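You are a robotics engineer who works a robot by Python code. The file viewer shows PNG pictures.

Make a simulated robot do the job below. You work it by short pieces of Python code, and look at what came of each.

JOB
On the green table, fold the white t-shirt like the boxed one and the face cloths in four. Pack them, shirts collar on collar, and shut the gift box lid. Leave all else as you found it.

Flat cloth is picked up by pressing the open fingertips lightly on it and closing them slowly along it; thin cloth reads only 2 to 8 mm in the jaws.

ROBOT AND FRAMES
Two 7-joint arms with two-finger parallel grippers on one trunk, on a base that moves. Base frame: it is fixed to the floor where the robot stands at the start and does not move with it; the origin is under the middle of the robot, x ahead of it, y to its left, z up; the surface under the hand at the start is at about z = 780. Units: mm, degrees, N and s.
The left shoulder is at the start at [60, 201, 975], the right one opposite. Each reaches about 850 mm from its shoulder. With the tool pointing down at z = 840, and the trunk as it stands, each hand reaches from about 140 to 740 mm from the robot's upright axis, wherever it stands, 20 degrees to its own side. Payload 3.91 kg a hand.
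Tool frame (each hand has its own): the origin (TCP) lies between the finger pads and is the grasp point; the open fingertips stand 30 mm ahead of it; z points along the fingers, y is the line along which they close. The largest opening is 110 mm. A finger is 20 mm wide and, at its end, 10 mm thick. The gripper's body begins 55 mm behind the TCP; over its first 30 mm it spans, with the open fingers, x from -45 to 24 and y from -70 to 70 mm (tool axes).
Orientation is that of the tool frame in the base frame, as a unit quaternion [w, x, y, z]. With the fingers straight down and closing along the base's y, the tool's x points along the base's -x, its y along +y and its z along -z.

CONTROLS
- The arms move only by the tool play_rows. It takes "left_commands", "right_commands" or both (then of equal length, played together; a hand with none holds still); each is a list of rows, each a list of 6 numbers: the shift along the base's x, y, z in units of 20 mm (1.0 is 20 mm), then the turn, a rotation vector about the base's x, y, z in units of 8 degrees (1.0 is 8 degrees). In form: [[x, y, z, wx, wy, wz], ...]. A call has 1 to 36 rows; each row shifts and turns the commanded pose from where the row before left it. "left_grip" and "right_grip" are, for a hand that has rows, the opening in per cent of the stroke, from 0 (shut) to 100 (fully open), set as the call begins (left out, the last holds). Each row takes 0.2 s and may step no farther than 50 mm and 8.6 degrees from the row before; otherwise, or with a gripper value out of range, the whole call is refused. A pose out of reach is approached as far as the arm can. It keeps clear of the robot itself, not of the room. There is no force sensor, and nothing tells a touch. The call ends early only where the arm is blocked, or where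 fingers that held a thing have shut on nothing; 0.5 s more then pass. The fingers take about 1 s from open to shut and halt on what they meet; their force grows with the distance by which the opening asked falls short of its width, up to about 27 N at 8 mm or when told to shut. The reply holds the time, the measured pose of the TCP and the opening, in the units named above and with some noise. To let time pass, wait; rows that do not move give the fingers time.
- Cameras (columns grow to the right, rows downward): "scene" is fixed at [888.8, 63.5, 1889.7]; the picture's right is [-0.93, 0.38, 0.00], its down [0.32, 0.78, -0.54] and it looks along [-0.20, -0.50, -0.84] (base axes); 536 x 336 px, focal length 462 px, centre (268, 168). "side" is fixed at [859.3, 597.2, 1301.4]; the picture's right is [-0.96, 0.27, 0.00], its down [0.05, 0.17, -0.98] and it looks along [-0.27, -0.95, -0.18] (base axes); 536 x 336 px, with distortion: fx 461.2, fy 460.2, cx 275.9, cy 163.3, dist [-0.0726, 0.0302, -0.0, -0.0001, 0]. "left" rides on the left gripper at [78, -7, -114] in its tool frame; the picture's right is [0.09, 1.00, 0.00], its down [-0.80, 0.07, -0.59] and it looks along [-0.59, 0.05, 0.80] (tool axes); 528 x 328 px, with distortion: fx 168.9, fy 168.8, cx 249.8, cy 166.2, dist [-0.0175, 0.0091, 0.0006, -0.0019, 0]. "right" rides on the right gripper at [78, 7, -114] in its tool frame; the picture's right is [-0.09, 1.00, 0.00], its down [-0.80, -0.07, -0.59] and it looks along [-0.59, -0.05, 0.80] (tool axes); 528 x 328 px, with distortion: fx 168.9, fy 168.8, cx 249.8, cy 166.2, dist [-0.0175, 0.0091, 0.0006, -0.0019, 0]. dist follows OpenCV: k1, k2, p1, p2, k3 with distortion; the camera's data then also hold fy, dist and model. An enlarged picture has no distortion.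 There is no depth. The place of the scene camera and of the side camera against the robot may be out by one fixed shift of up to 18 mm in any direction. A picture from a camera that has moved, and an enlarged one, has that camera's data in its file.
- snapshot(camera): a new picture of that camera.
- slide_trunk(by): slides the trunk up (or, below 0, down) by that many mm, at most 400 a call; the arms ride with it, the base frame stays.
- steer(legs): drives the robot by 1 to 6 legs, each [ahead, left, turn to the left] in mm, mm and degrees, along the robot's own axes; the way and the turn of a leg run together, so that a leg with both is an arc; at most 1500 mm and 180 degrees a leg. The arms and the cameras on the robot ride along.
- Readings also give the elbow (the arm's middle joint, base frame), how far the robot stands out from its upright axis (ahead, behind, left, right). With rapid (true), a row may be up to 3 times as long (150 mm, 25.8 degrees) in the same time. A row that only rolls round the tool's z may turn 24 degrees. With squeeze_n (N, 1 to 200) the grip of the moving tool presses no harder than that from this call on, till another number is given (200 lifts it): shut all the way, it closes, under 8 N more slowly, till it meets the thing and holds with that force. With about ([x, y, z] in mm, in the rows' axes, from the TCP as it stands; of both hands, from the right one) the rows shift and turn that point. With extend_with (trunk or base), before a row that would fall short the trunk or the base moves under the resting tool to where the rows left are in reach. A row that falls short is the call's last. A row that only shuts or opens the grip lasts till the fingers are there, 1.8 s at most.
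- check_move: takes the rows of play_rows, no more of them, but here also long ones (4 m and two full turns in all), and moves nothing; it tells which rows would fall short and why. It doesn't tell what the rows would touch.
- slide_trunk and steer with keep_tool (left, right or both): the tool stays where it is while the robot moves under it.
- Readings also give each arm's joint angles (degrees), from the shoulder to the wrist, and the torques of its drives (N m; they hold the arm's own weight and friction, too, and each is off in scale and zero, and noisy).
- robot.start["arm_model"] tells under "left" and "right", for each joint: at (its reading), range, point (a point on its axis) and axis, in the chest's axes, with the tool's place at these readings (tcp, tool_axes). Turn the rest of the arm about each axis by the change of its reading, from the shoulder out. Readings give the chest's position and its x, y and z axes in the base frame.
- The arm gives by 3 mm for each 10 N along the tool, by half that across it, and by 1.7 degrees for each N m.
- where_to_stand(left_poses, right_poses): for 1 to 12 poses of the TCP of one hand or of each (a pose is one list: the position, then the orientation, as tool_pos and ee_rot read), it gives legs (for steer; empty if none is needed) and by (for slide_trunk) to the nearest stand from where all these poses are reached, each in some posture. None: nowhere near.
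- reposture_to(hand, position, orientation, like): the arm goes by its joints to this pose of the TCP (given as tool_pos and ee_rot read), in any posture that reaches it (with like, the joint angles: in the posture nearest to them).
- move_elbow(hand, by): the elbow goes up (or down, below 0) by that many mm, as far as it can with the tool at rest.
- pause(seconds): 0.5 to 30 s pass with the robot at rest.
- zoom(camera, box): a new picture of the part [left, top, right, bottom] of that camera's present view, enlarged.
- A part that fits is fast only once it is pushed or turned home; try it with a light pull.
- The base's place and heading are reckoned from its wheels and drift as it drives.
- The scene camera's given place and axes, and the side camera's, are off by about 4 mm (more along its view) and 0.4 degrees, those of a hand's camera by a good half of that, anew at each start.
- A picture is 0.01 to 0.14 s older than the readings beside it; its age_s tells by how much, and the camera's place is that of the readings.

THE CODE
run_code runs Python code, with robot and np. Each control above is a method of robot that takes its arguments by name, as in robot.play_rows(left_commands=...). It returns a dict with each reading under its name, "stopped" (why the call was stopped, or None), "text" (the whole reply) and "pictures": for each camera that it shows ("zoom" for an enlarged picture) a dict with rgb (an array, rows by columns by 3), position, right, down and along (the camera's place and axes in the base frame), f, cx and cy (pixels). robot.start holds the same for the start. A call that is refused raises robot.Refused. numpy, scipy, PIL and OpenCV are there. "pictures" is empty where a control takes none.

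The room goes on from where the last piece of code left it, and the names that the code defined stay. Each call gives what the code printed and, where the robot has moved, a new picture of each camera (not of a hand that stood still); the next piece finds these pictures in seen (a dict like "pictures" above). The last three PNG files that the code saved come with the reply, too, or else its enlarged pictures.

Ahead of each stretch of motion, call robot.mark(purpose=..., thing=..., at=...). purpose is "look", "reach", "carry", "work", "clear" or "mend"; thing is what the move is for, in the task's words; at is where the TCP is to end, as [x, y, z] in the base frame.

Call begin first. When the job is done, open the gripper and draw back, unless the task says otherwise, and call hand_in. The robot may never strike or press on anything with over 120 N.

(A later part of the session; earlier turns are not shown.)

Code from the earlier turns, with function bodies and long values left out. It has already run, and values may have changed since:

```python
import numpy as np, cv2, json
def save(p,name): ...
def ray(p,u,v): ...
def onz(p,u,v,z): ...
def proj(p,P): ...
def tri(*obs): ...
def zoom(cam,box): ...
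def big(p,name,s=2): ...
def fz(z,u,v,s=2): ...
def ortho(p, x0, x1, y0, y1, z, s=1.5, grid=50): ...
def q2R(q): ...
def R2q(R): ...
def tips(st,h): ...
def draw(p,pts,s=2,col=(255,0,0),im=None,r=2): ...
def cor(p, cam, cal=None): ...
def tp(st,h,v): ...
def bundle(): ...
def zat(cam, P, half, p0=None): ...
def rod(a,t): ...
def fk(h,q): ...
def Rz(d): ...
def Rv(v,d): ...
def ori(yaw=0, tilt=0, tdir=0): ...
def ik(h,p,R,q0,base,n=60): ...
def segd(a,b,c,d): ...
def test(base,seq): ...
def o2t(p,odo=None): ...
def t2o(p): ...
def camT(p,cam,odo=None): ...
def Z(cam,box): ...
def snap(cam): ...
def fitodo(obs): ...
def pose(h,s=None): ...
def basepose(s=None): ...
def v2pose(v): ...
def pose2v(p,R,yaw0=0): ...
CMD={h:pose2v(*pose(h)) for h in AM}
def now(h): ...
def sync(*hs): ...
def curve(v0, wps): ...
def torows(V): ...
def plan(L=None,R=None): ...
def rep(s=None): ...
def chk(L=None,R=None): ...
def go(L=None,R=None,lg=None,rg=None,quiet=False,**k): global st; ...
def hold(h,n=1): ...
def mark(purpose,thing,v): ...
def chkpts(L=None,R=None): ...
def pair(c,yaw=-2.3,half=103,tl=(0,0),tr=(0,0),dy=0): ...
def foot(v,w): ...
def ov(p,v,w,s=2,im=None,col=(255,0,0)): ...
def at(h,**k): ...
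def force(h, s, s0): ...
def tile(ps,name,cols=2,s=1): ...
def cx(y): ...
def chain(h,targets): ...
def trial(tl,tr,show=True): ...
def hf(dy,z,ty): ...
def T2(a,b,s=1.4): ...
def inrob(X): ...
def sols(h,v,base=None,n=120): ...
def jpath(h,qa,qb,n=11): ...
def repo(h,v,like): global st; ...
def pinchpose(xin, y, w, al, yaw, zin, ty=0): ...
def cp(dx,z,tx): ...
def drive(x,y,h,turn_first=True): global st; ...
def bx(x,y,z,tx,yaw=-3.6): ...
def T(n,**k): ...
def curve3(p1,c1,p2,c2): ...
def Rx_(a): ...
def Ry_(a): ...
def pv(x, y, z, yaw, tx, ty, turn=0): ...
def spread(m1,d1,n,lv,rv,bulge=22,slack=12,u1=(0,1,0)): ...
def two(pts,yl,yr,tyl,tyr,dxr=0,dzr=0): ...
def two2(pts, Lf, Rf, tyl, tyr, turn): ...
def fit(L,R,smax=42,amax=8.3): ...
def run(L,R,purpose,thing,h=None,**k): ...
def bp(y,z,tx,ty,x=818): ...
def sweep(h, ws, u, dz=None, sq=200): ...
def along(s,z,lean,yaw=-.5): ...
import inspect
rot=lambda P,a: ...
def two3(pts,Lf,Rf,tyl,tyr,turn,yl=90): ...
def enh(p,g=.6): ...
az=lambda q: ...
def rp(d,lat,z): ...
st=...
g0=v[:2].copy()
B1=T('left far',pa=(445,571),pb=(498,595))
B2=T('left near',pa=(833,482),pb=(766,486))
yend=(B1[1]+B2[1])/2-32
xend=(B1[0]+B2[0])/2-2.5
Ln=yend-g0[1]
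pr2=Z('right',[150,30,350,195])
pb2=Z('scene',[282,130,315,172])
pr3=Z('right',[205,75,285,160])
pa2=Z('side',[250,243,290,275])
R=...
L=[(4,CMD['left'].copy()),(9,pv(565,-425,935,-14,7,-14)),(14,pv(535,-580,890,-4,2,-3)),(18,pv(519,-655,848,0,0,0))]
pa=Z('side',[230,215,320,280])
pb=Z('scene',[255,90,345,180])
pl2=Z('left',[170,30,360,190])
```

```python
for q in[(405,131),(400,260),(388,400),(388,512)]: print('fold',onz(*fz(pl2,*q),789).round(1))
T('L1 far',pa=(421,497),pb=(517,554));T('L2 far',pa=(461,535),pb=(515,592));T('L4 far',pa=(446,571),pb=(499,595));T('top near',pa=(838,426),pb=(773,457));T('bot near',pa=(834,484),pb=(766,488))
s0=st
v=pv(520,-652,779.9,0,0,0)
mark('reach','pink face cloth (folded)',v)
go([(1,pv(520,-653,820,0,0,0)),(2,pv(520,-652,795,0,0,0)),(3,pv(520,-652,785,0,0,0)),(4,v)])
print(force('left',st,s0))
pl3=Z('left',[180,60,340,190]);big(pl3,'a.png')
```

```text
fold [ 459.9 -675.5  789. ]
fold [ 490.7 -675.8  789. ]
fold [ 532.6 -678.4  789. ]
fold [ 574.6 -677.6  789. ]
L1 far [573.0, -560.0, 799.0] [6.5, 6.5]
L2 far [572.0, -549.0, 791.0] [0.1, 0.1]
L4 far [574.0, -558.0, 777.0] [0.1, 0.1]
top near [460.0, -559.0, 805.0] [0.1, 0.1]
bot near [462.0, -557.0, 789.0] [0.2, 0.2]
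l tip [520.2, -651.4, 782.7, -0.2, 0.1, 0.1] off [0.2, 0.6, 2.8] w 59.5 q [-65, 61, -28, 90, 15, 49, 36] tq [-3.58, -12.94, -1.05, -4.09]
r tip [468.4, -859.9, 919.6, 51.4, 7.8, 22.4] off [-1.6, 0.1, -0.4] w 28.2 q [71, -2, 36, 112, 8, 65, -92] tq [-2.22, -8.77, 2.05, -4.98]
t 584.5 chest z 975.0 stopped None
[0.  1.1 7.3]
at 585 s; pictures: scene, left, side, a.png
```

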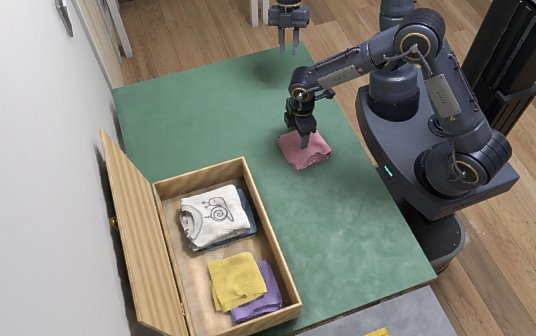

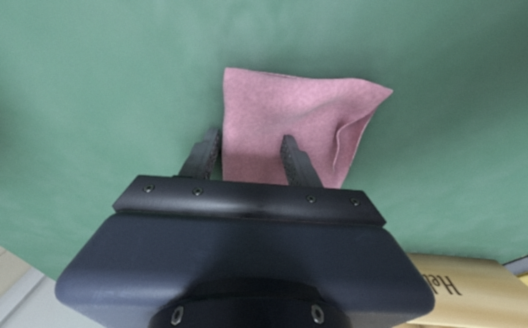

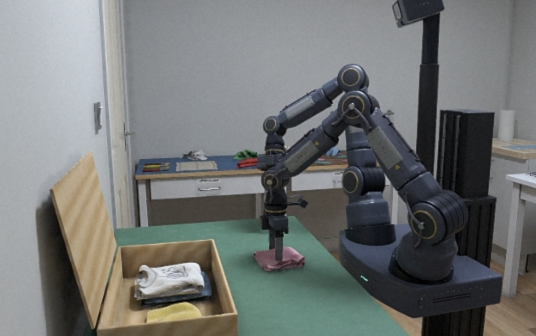

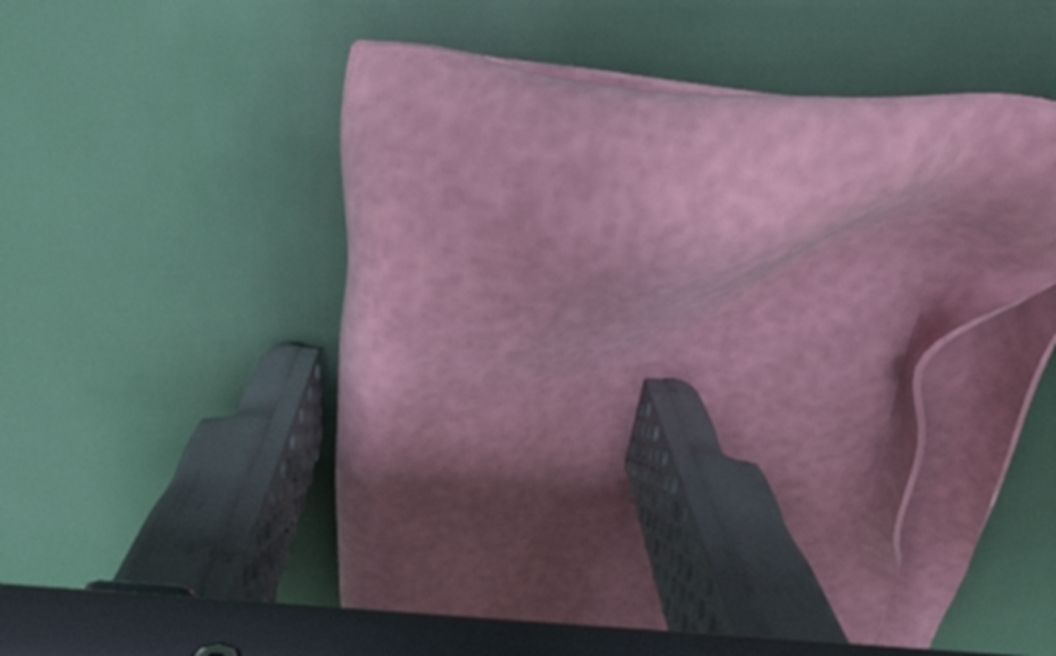

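```python
go(hold('left'),lg=0,squeeze_n=7.8)
pa=Z('side',[245,230,310,280]); pl2=Z('left',[180,50,340,190]); pb=Z('scene',[265,110,345,180])
big(pa,'a.png');big(pl2,'b.png');big(pb,'c.png')
```

```text
l tip [520.6, -652.9, 783.0, -0.1, 0.3, -0.1] off [0.6, -0.9, 3.1] w 6.8 q [-65, 60, -28, 90, 15, 49, 36] tq [-3.27, -13.59, -1.44, -2.82]
r tip [468.7, -860.1, 919.5, 51.4, 7.8, 22.4] off [-1.3, -0.1, -0.5] w 28.2 q [71, -2, 36, 112, 8, 65, -92] tq [-2.14, -9.06, 1.96, -4.99]
t 589.5 chest z 974.8 stopped None
at 590 s; pictures: scene, left, side, a.png, b.png, c.png
```

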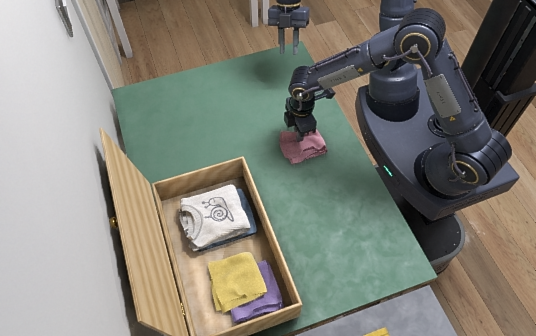

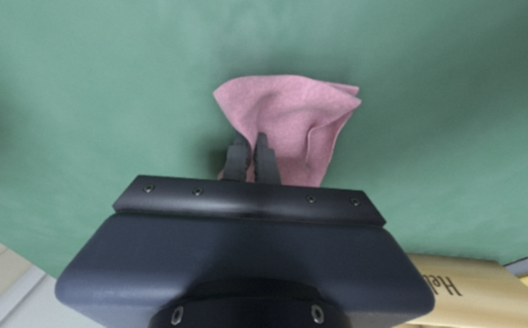

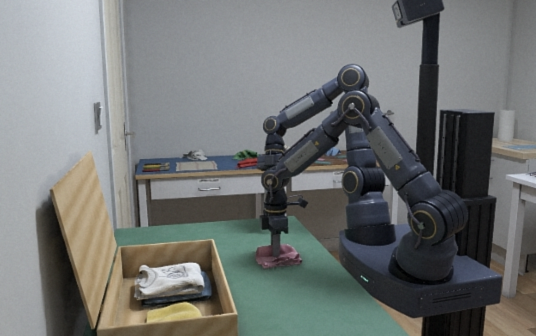

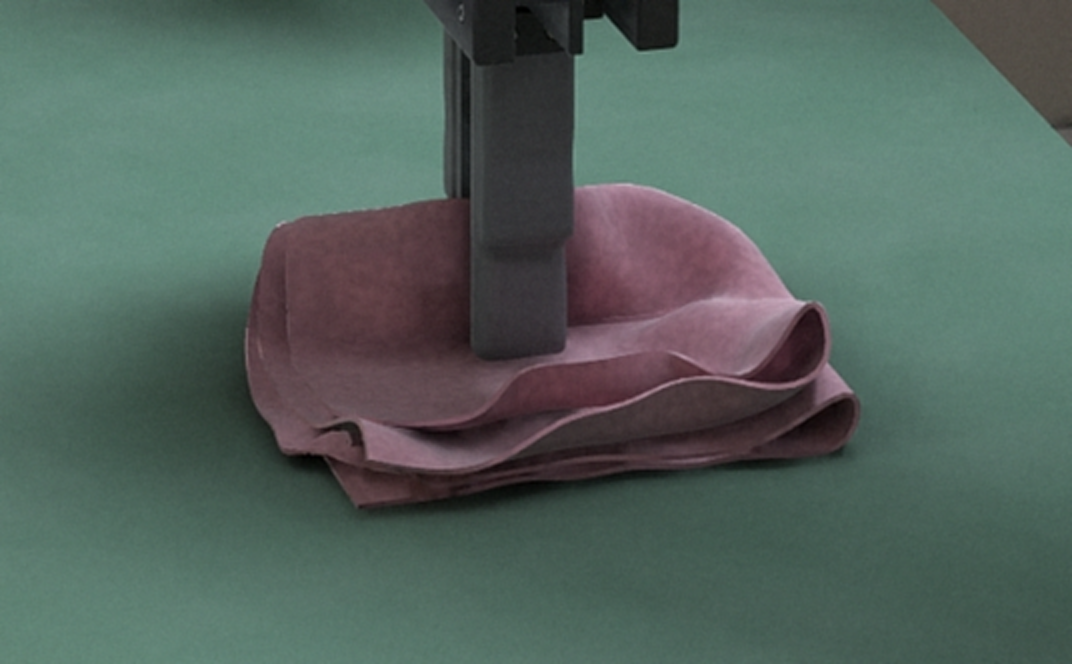

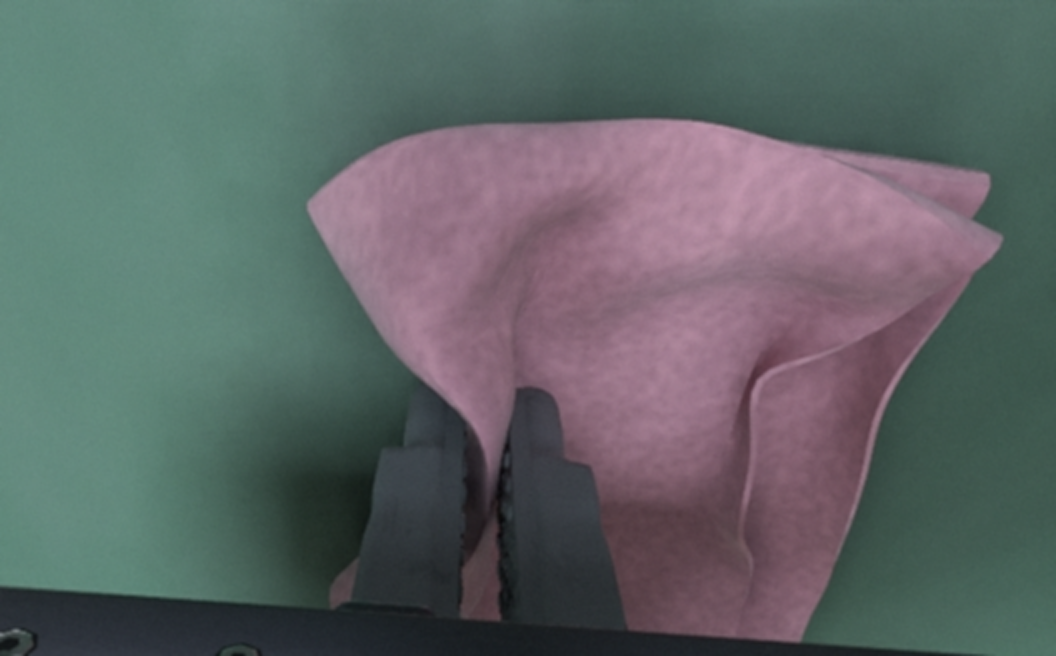

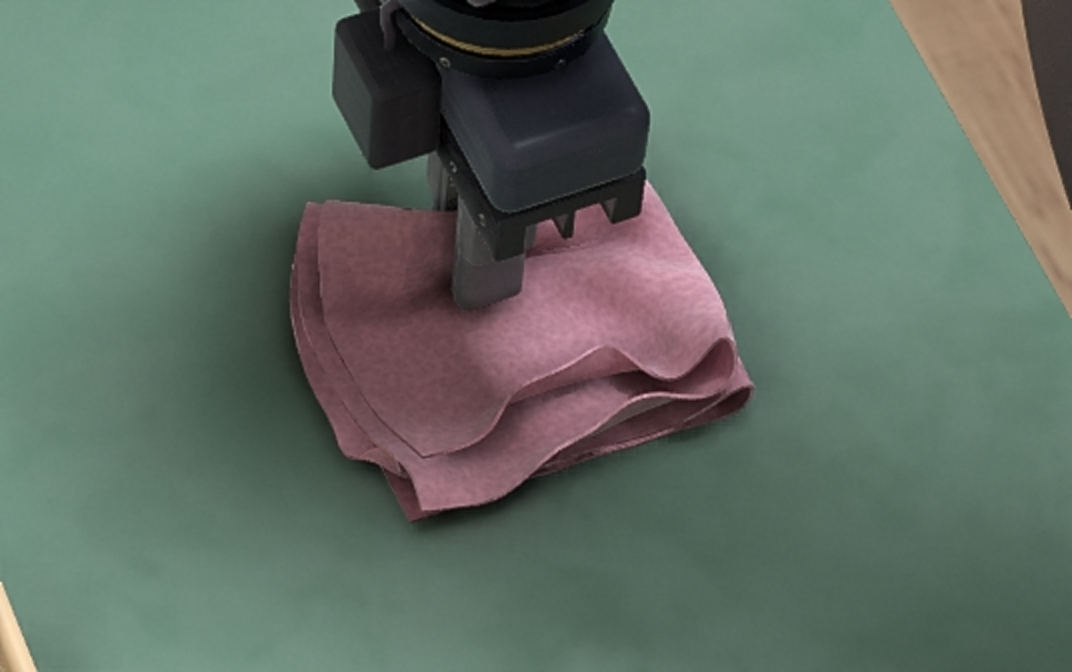

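```python
L=[(1,CMD['left'].copy()),(3,pv(520,-650,802,0,0,0)),(6,pv(521,-632,842,0,0,0)),(9,pv(530,-600,890,0,0,0))]
run(L,None,'carry','pink face cloth (folded)',h='left',lg=0,squeeze_n=200)
pa=Z('side',[230,195,320,280]); pb=Z('scene',[255,90,345,180]); pl2=Z('left',[170,30,360,190])
big(pa,'a.png');big(pb,'b.png');big(pl2,'c.png')
```

```text
left_commands 9 max step 23.2 0.0
every row is in reach
l tip [530.8, -600.0, 890.4, -0.1, -0.0, 0.1] off [0.8, 0.0, 0.4] w 4.8 q [-67, 46, -34, 91, 10, 62, 34] tq [-3.72, -13.19, -1.17, -6.3]
r tip [468.9, -860.8, 919.6, 51.4, 7.8, 22.4] off [-1.1, -0.8, -0.4] w 28.2 q [71, -2, 36, 112, 8, 65, -92] tq [-2.08, -8.69, 1.98, -5.14]
t 592.7 chest z 974.7 stopped None
at 593 s; pictures: scene, left, side, a.png, b.png, c.png
```

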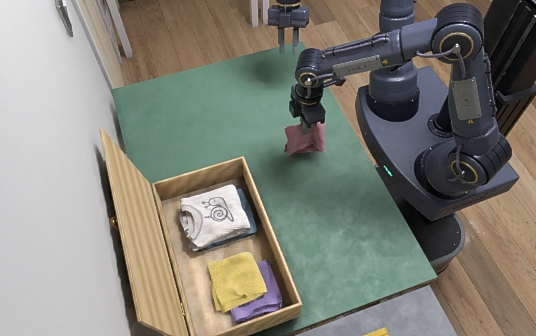

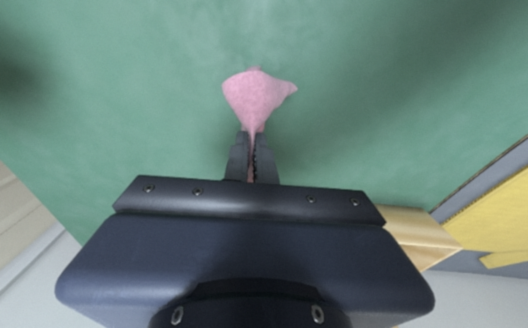

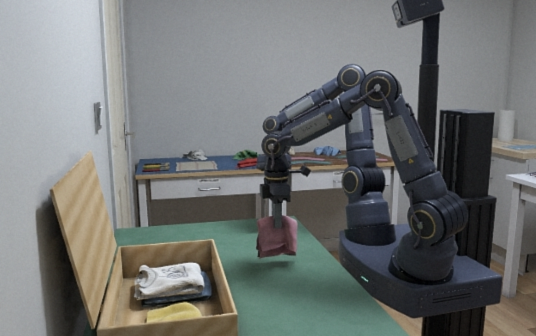

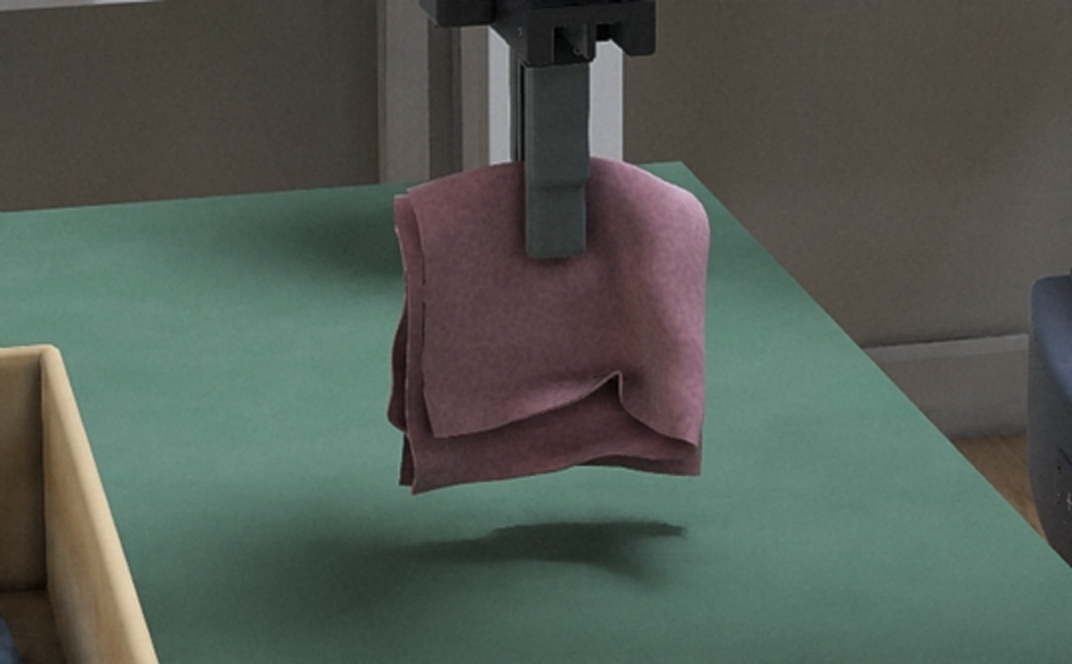

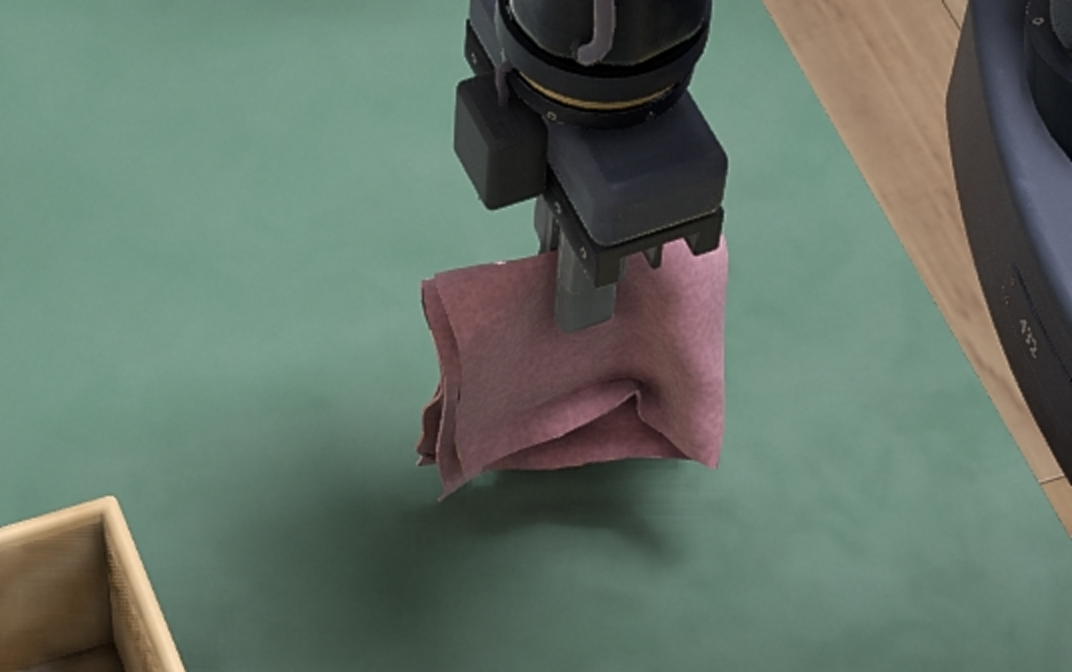

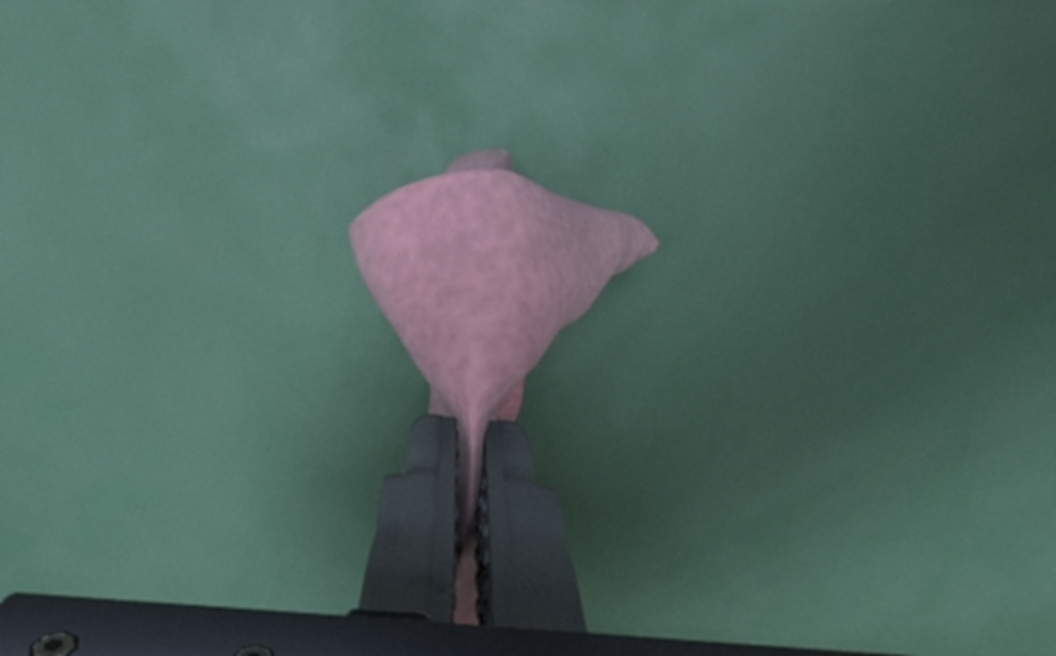

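```python
T('L2 far',pa=(413,493),pb=(440,500));T('top near',pa=(697,444),pb=(716,467),pl2=(657,242));T('bot near',pa=(700,474),pl2=(508,152))
L=[(4,pv(572,-528,962,0,2,0)),(9,pv(672,-400,995,0,5,0)),(14,pv(785,-275,985,0,7,2)),(17,pv(820,-243,950,0,7,5)),(20,pv(828,-236,912,0,5,8))]
run(L,None,'carry','pink face cloth (folded)',h='left')
qb=Z('scene',[195,225,305,330]);qa=Z('side',[110,225,245,335]);pl2=Z('left',[150,10,380,190])
big(qb,'a.png');big(qa,'b.png');big(pl2,'c.png')
```

```text
L2 far [585.0, -591.0, 803.0] [0.0, 0.0]
top near [491.0, -550.0, 827.0] [1.1, 0.6, 1.1]
bot near [476.0, -592.0, 797.0] [1.2, 1.2]
left_commands 20 max step 37.5 1.5
every row is in reach
l tip [828.3, -236.4, 912.3, 0.2, 5.0, 8.1] off [0.3, -0.4, 0.3] w 4.8 q [-11, 61, -38, 32, 6, 83, -8] tq [-7.9, -21.12, -1.31, -6.54]
r tip [468.9, -860.1, 919.8, 51.4, 7.7, 22.3] off [-1.1, -0.1, -0.2] w 28.2 q [71, -2, 35, 112, 9, 65, -92] tq [-2.01, -9.34, 1.81, -4.82]
t 600.1 chest z 974.8 stopped None
at 600 s; pictures: scene, left, side, a.png, b.png, c.png
```

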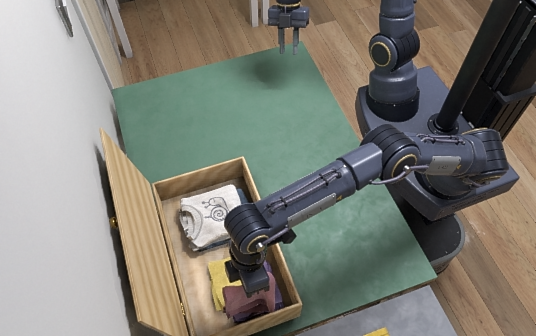

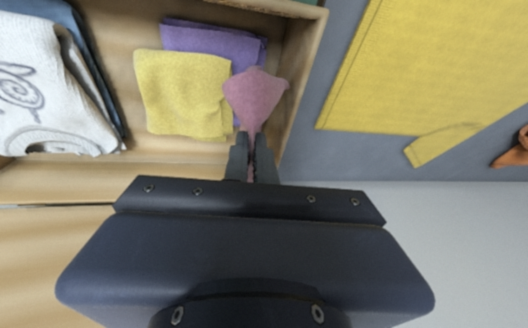

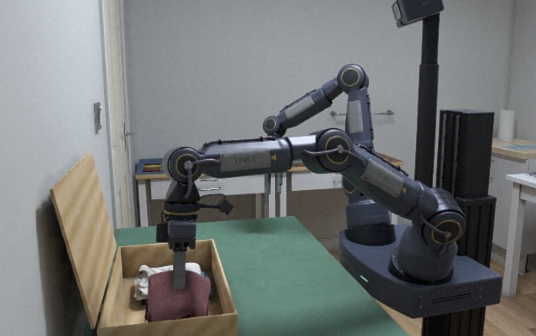

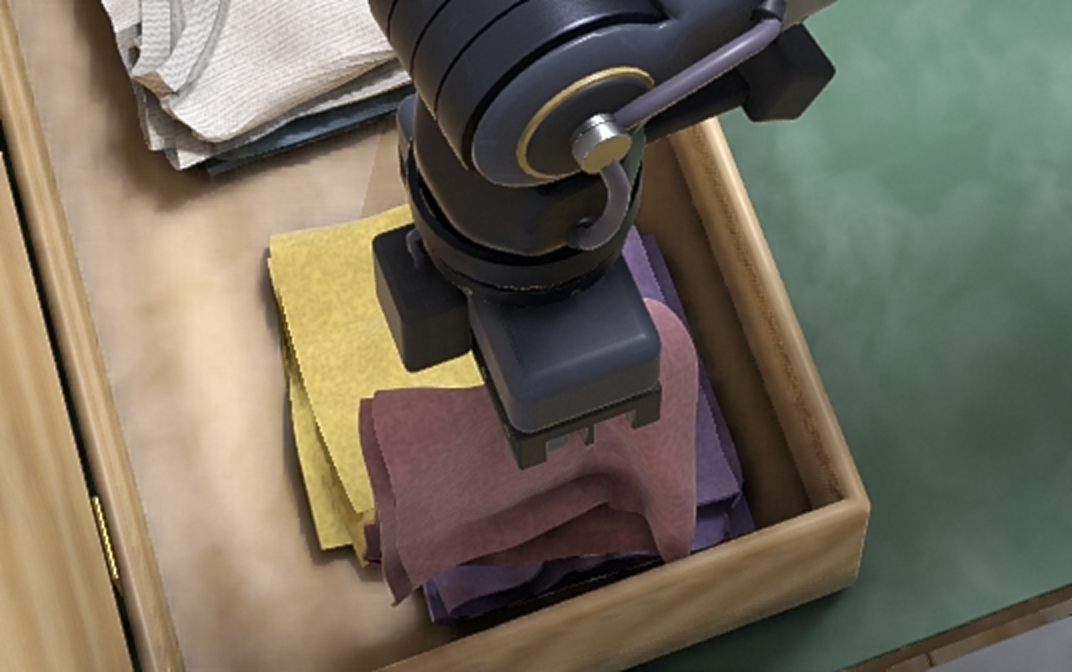

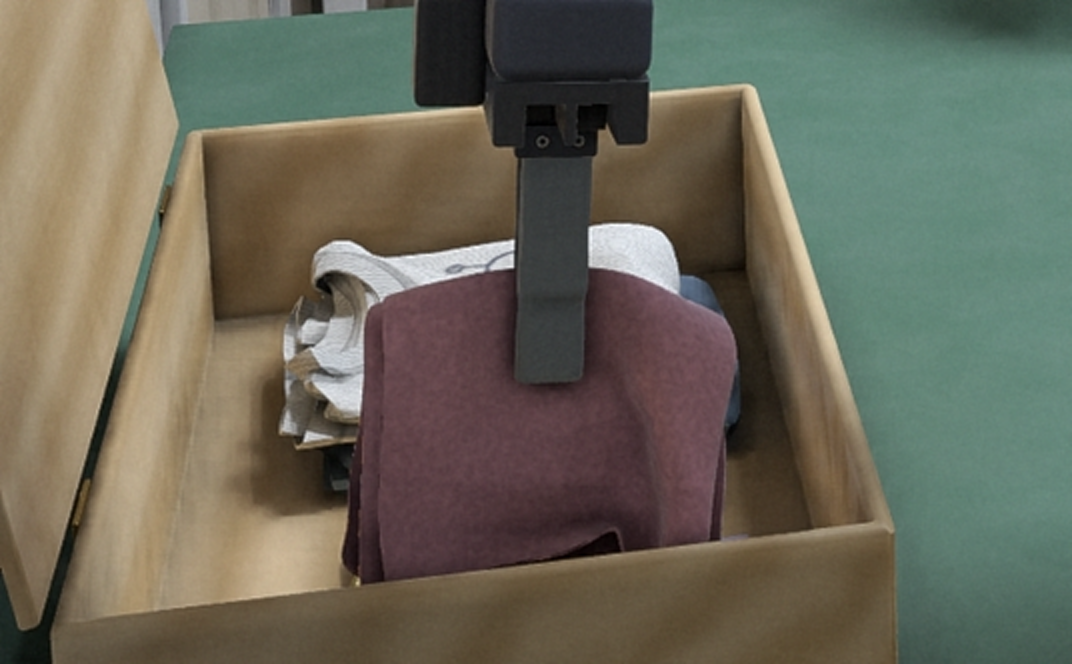

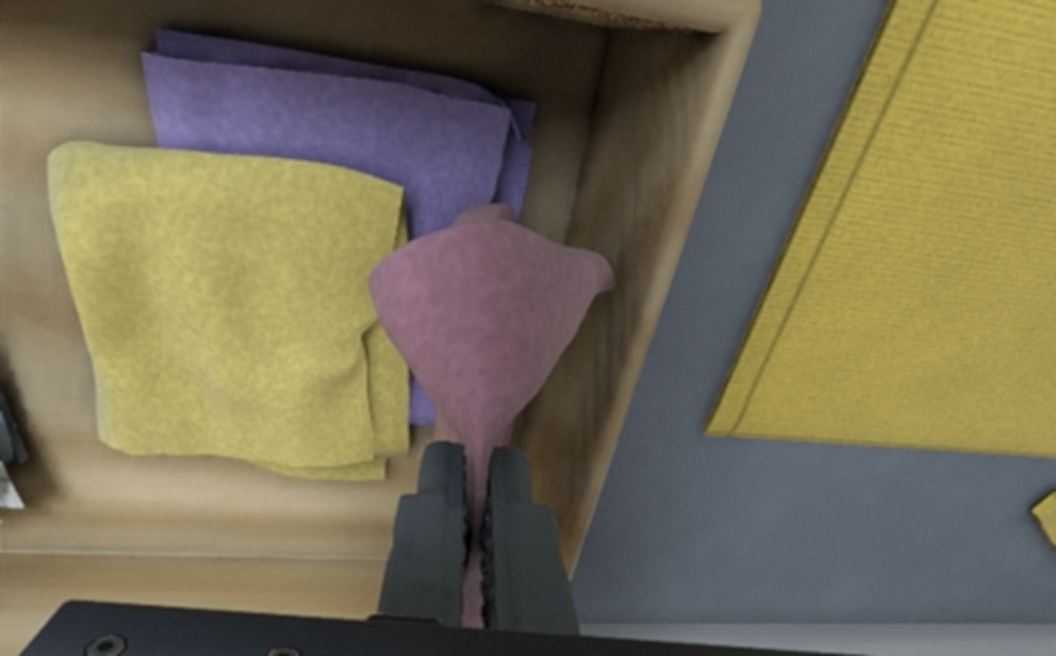

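```python
L=[(2,pv(829,-250,899,0,4,11)),(5,pv(829,-277,886,0,3,15)),(8,pv(829,-302,869,0,3,19)),(11,pv(829,-322,848,0,2,23)),(14,pv(829,-336,829,0,2,26))]
run(L,None,'carry','pink face cloth (folded)',h='left')
qb=Z('scene',[200,245,295,325]);pl2=Z('left',[165,35,355,185]);qa=Z('side',[125,255,235,330])
big(enh(qb,.8),'a.png');big(enh(pl2,.8),'b.png');big(qa,'c.png')
```

```text
left_commands 14 max step 11.5 1.8
every row is in reach
l tip [829.3, -336.3, 829.5, 0.6, 1.7, 25.9] off [0.3, -0.3, 0.5] w 4.8 q [-22, 78, -44, 29, -3, 83, 9] tq [-7.65, -21.56, -1.74, -6.37]
r tip [468.9, -860.5, 919.6, 51.4, 7.7, 22.3] off [-1.1, -0.5, -0.4] w 28.2 q [71, -2, 35, 112, 9, 65, -92] tq [-2.07, -8.97, 1.96, -5.1]
t 604.4 chest z 974.8 stopped None
at 604 s; pictures: scene, left, side, a.png, b.png, c.png
```

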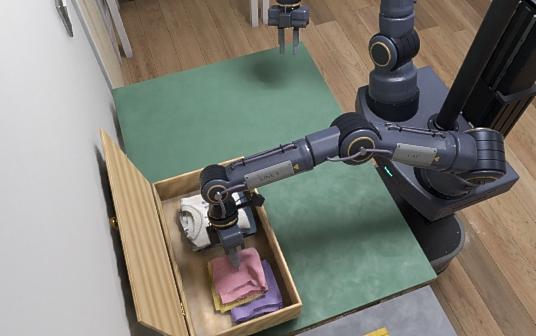

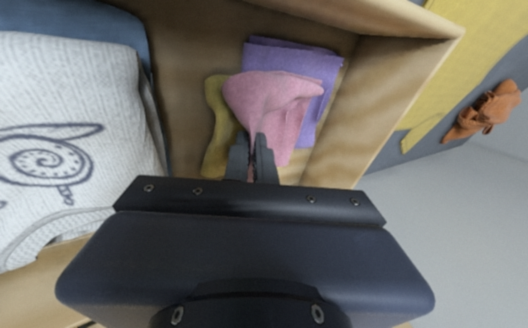

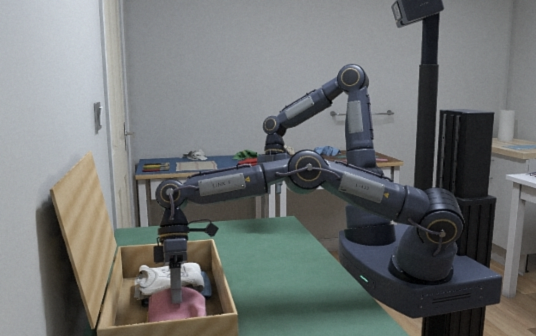

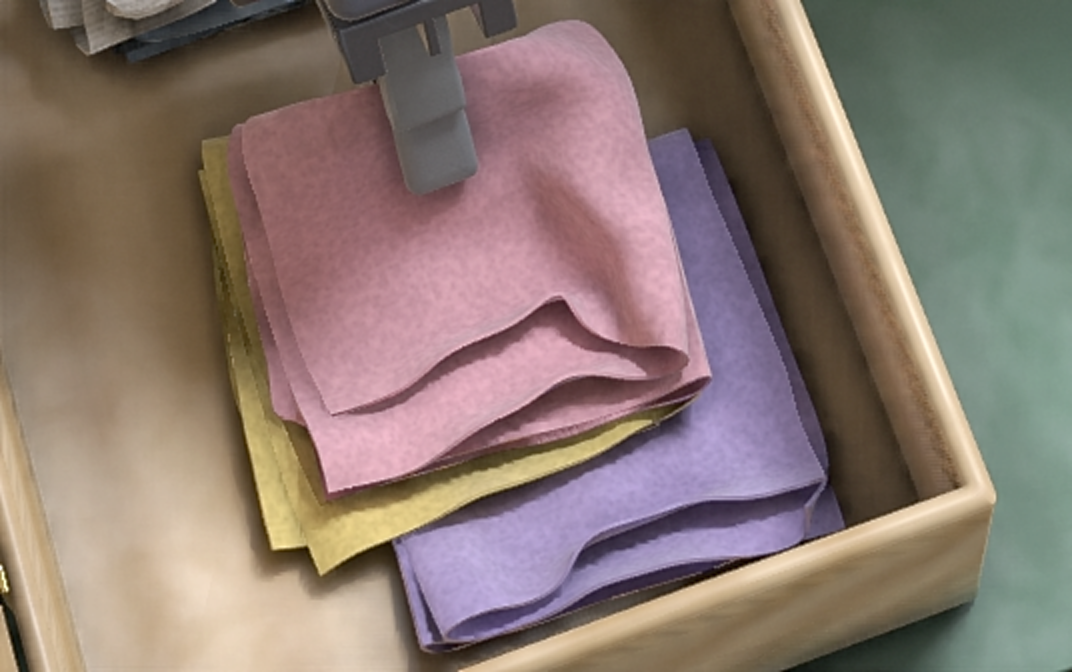

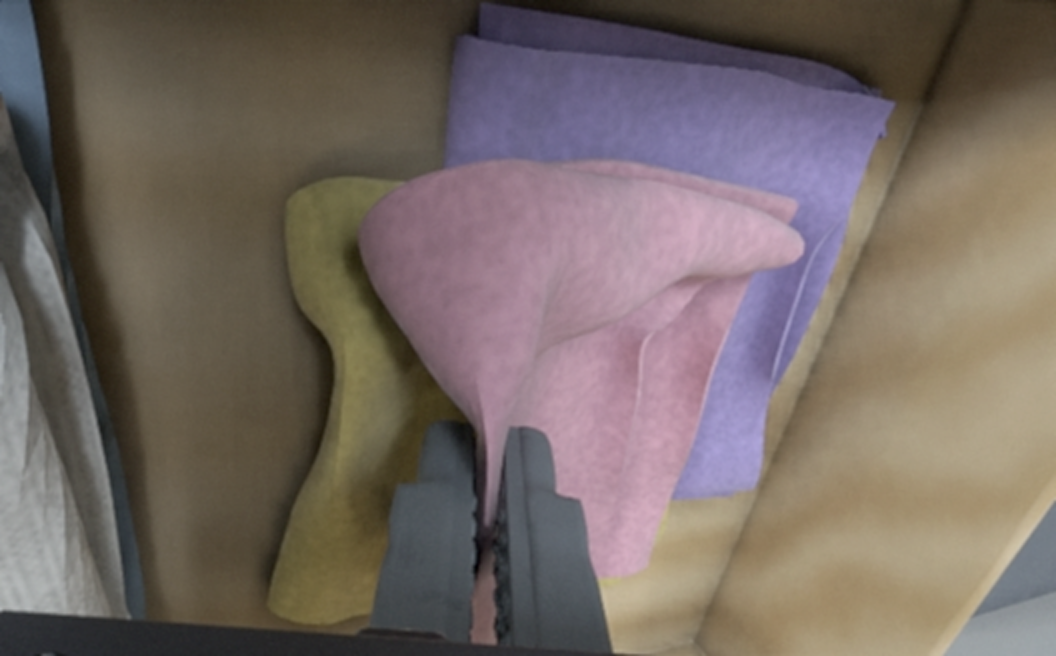

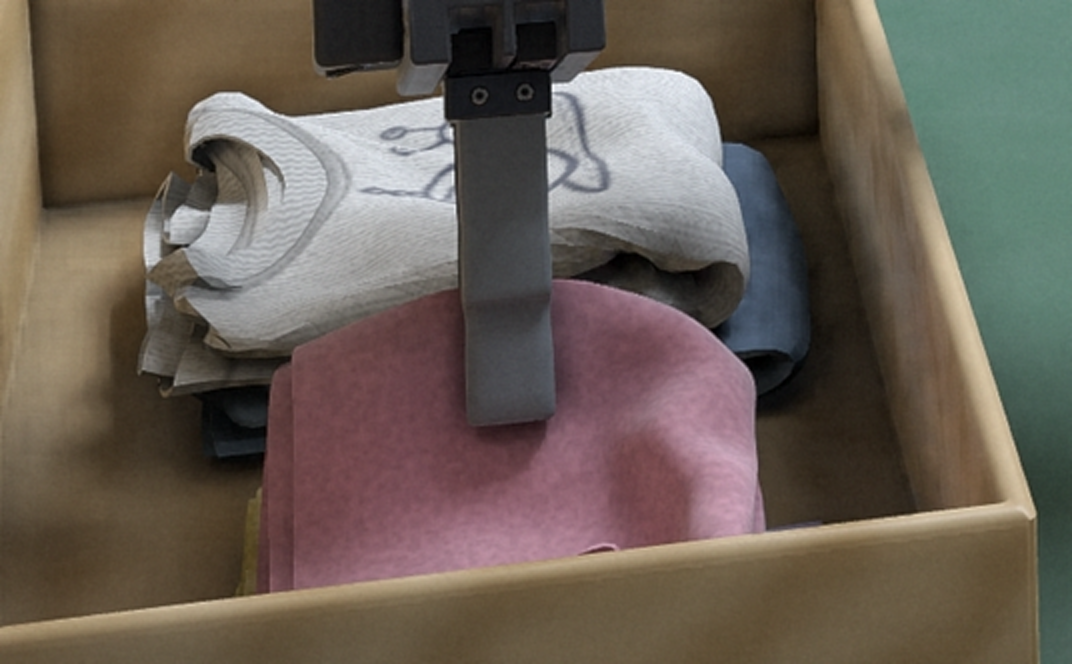

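```python
print([onz(*fz(pl2,*q),835).round() for q in[(125,590),(95,420),(50,200)]])
L=[(3,CMD['left'].copy()),(5,pv(829,-354,828,0,2,19)),(7,pv(829,-372,828,0,2,11)),(9,pv(828,-378,856,0,3,8)),(13,pv(800,-385,950,0,10,8))]
run(L,None,'clear','pink face cloth (folded)',h='left',lg=22)
qb=Z('scene',[200,245,295,325]);pl2=Z('left',[200,40,360,170]);qa=Z('side',[125,255,235,330])
big(enh(qb,.8),'a.png');big(enh(pl2,.8),'b.png');big(qa,'c.png')
```

```text
[array([ 841., -412.,  835.]), array([ 807., -410.,  835.]), array([ 775., -409.,  835.])]
left_commands 13 max step 30.7 4.4
every row is in reach
l tip [800.1, -384.6, 949.9, 0.7, 10.0, 8.0] off [0.1, 0.4, -0.1] w 21.8 q [-31, 56, -40, 47, 4, 77, 7] tq [-6.73, -18.53, -1.51, -6.79]
r tip [469.0, -860.4, 919.6, 51.4, 7.7, 22.3] off [-1.0, -0.4, -0.4] w 28.2 q [71, -2, 35, 112, 8, 65, -92] tq [-2.13, -9.18, 1.81, -5.08]
t 607.9 chest z 973.8 stopped None
at 608 s; pictures: scene, left, side, a.png, b.png, c.png
```

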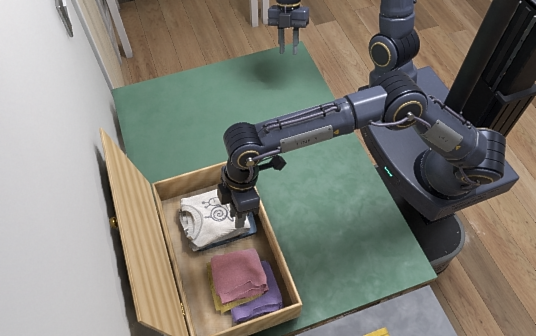

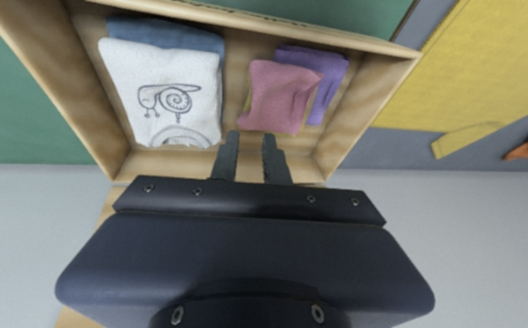

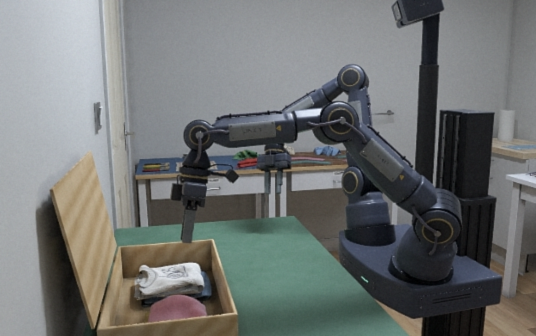

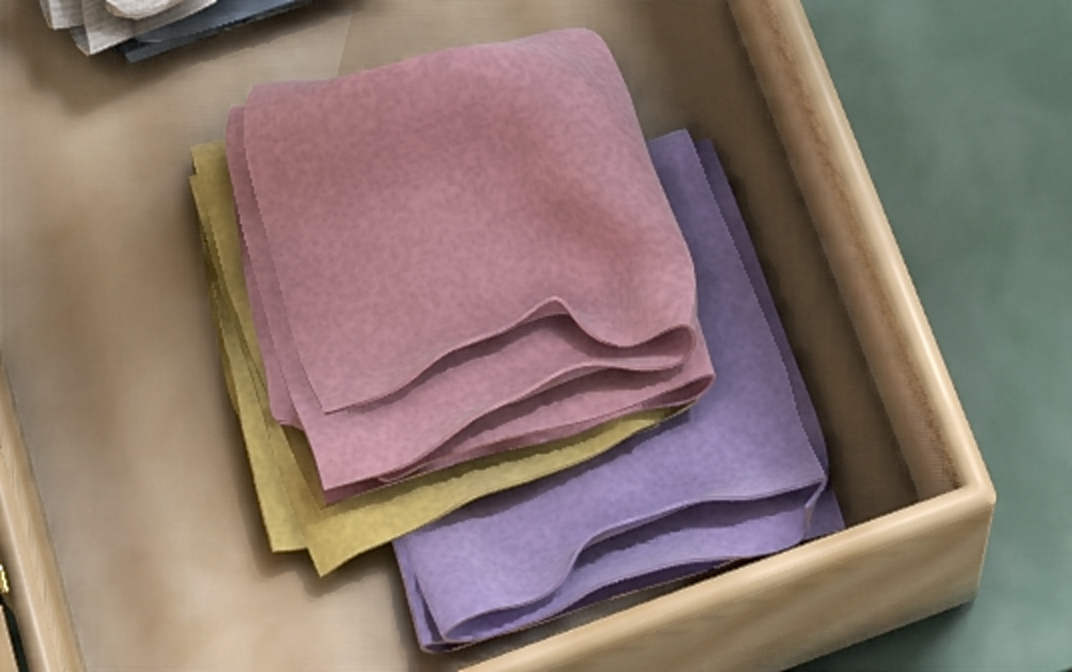

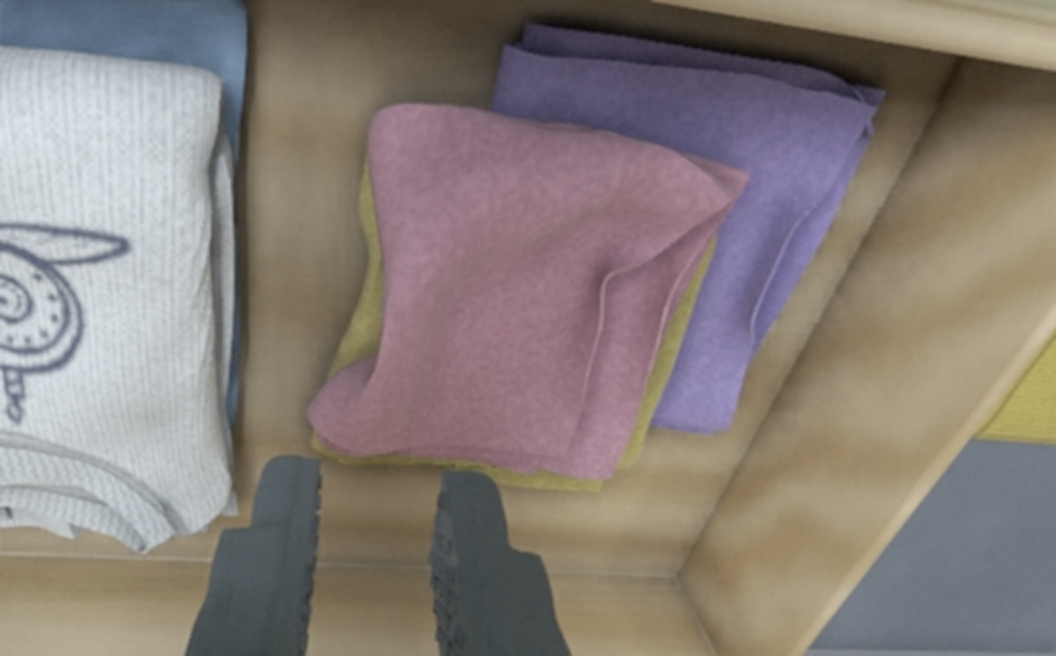

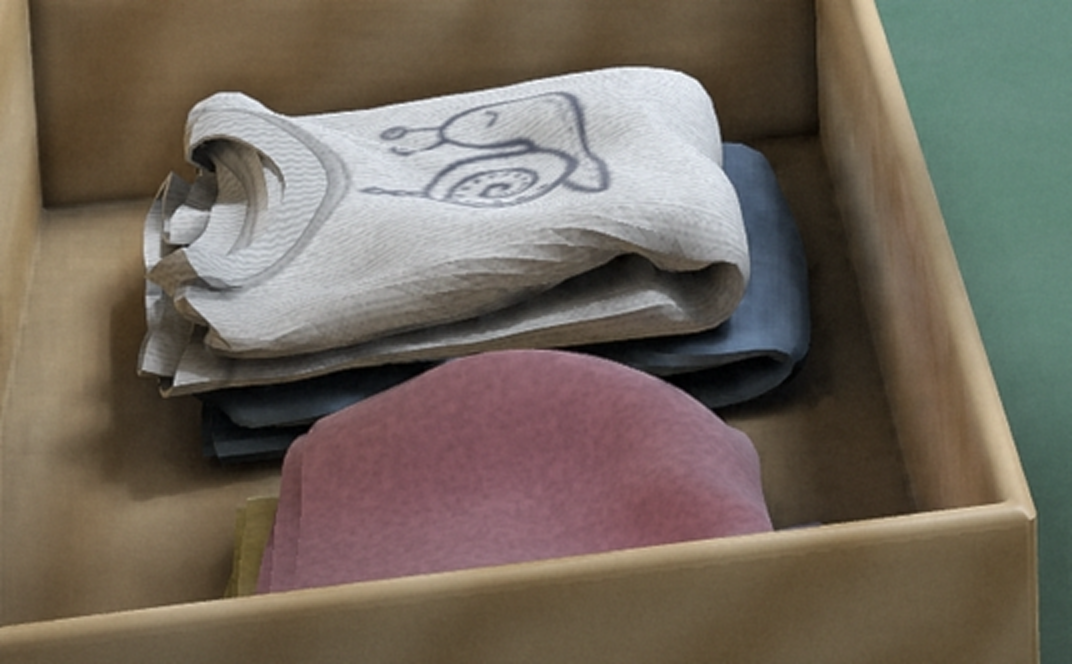

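```python
T('L1 far',qb=(325,412),pl2=(569,453));T('L2 far',qb=(324,488),pl2=(612,478))
print('L4 far',onz(*fz(qb,327,504),800).round())
T('top near',qb=(692,326),pl2=(733,200));T('bot near',qb=(714,379),pl2=(749,175))
T('fold far',qb=(250,88),pl2=(308,415),qa=(310,428));T('fold near',qb=(592,31),pl2=(378,112),qa=(745,437))
T('L1 bump',qb=(553,298),pl2=(607,276))
curve3(qa,[(400,382),(460,358),(520,349),(600,360),(680,390)],qb,[(250,88),(335,79),(400,62),(470,48),(540,37),(592,31)])
curve3(qa,[(400,382),(460,358),(520,349),(600,360),(680,390)],pl2,[(308,415),(345,370),(378,355),(384,270),(372,180),(378,112)])
print('yellow', [onz(*fz(qb,*q),795).round() for q in[(192,150),(272,551),(322,576)]])
```

```text
L1 far [882.0, -283.0, 810.0] [1.9, 1.9]
L2 far [890.0, -263.0, 813.0] [0.8, 0.8]
L4 far [ 892. -263.  800.]
top near [780.0, -264.0, 824.0] [0.0, 0.0]
bot near [778.0, -253.0, 808.0] [0.2, 0.2]
fold far [875.0, -386.0, 805.0] [1.9, 3.6, 5.0]
fold near [771.0, -369.0, 797.0] [0.3, 1.7, 1.6]
L1 bump [812.0, -290.0, 811.0] [1.1, 1.1]
[ 857. -375.  822.] 0.3
[ 841. -369.  829.] 0.1
[ 826. -366.  831.] 0.0
[ 807. -365.  826.] 0.2
[ 786. -365.  815.] 0.0
[ 856. -382.  818.] 0.1
[ 841. -376.  826.] 0.0
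[ 826. -367.  831.] 0.2
[ 806. -367.  825.] 0.2
[ 786. -371.  811.] 0.1
yellow [array([ 895., -379.,  795.]), array([ 910., -258.,  795.]), array([ 899., -246.,  795.])]
at 608 s; pictures: none, as the robot has not moved
```

```python
za=Z('scene',[95,205,135,240]);big(za,'a.png')
zb=Z('scene',[80,115,260,336]);big(zb,'b.png')
zc=Z('side',[30,140,250,336]);big(zc,'c.png')
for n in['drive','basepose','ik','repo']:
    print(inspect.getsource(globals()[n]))
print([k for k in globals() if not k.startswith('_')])
```

```text
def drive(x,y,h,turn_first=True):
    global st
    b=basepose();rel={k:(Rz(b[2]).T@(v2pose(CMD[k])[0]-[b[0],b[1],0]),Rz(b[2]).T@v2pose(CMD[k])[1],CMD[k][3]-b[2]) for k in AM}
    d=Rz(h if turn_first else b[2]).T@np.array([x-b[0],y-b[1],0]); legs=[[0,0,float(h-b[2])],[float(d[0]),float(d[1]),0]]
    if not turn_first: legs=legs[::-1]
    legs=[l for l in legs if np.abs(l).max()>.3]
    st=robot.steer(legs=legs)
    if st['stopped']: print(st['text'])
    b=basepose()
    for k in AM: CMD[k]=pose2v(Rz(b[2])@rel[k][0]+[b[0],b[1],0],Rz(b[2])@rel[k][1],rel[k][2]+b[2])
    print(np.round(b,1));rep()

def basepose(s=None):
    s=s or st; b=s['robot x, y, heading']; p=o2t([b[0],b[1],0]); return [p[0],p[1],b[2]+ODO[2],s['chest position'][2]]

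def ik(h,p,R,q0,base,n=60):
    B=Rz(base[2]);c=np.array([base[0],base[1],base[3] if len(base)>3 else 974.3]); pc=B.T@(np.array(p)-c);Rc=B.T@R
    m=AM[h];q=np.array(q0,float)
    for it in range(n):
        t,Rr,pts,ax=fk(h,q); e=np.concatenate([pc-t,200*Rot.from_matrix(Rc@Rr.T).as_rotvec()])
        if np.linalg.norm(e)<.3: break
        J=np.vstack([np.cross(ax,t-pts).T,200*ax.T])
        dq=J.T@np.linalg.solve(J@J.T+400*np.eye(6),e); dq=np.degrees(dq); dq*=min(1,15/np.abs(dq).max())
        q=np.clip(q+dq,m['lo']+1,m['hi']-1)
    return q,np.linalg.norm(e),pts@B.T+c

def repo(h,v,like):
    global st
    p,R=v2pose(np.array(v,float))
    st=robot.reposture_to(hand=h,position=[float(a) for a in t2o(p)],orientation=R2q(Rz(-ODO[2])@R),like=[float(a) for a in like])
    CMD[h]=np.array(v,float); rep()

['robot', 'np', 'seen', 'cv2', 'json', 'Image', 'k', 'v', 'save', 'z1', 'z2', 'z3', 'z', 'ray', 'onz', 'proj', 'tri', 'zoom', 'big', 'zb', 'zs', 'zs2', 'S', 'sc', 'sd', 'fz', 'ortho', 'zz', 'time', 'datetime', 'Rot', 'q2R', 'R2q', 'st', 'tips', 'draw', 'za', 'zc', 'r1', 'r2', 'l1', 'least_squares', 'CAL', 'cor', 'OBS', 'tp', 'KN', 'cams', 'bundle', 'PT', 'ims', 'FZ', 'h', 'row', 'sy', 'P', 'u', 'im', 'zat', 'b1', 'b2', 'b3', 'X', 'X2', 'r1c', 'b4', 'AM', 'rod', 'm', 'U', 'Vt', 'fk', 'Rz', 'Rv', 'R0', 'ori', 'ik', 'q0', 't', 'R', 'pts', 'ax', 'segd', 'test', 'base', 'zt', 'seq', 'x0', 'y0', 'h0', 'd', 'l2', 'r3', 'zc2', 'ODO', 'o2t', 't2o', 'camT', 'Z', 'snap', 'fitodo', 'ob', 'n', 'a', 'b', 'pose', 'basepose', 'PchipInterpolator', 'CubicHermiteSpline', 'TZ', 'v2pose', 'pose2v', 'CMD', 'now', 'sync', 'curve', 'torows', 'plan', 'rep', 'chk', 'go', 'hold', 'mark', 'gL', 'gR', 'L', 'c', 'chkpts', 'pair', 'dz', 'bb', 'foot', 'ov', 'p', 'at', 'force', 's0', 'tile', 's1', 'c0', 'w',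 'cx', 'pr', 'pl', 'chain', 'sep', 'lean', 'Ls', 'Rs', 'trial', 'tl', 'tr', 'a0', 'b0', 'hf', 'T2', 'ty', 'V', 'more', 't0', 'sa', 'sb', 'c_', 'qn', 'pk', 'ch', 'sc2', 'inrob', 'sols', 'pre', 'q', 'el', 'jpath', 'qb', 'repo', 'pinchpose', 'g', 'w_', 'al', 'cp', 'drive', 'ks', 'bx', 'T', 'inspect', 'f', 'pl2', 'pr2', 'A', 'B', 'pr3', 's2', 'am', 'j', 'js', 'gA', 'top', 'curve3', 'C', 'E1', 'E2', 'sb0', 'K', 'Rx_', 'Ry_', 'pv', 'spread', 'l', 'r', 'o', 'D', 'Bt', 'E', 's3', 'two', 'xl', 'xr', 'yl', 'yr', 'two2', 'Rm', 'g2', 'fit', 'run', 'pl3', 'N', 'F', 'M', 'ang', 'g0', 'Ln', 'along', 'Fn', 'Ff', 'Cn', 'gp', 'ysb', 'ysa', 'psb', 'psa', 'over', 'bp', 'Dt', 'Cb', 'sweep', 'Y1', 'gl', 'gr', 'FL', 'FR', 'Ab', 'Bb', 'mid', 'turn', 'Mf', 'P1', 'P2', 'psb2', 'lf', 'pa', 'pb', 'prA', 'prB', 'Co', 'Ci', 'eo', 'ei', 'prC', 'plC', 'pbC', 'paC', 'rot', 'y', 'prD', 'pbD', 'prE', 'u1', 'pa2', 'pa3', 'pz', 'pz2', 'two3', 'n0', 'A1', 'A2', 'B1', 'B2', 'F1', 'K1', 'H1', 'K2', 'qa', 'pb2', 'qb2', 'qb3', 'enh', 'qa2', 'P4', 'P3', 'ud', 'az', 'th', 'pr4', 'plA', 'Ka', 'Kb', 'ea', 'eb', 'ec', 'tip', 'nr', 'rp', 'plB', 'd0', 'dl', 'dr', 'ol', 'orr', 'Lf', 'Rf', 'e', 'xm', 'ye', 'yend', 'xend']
at 608 s; pictures: a.png, b.png, c.png
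```

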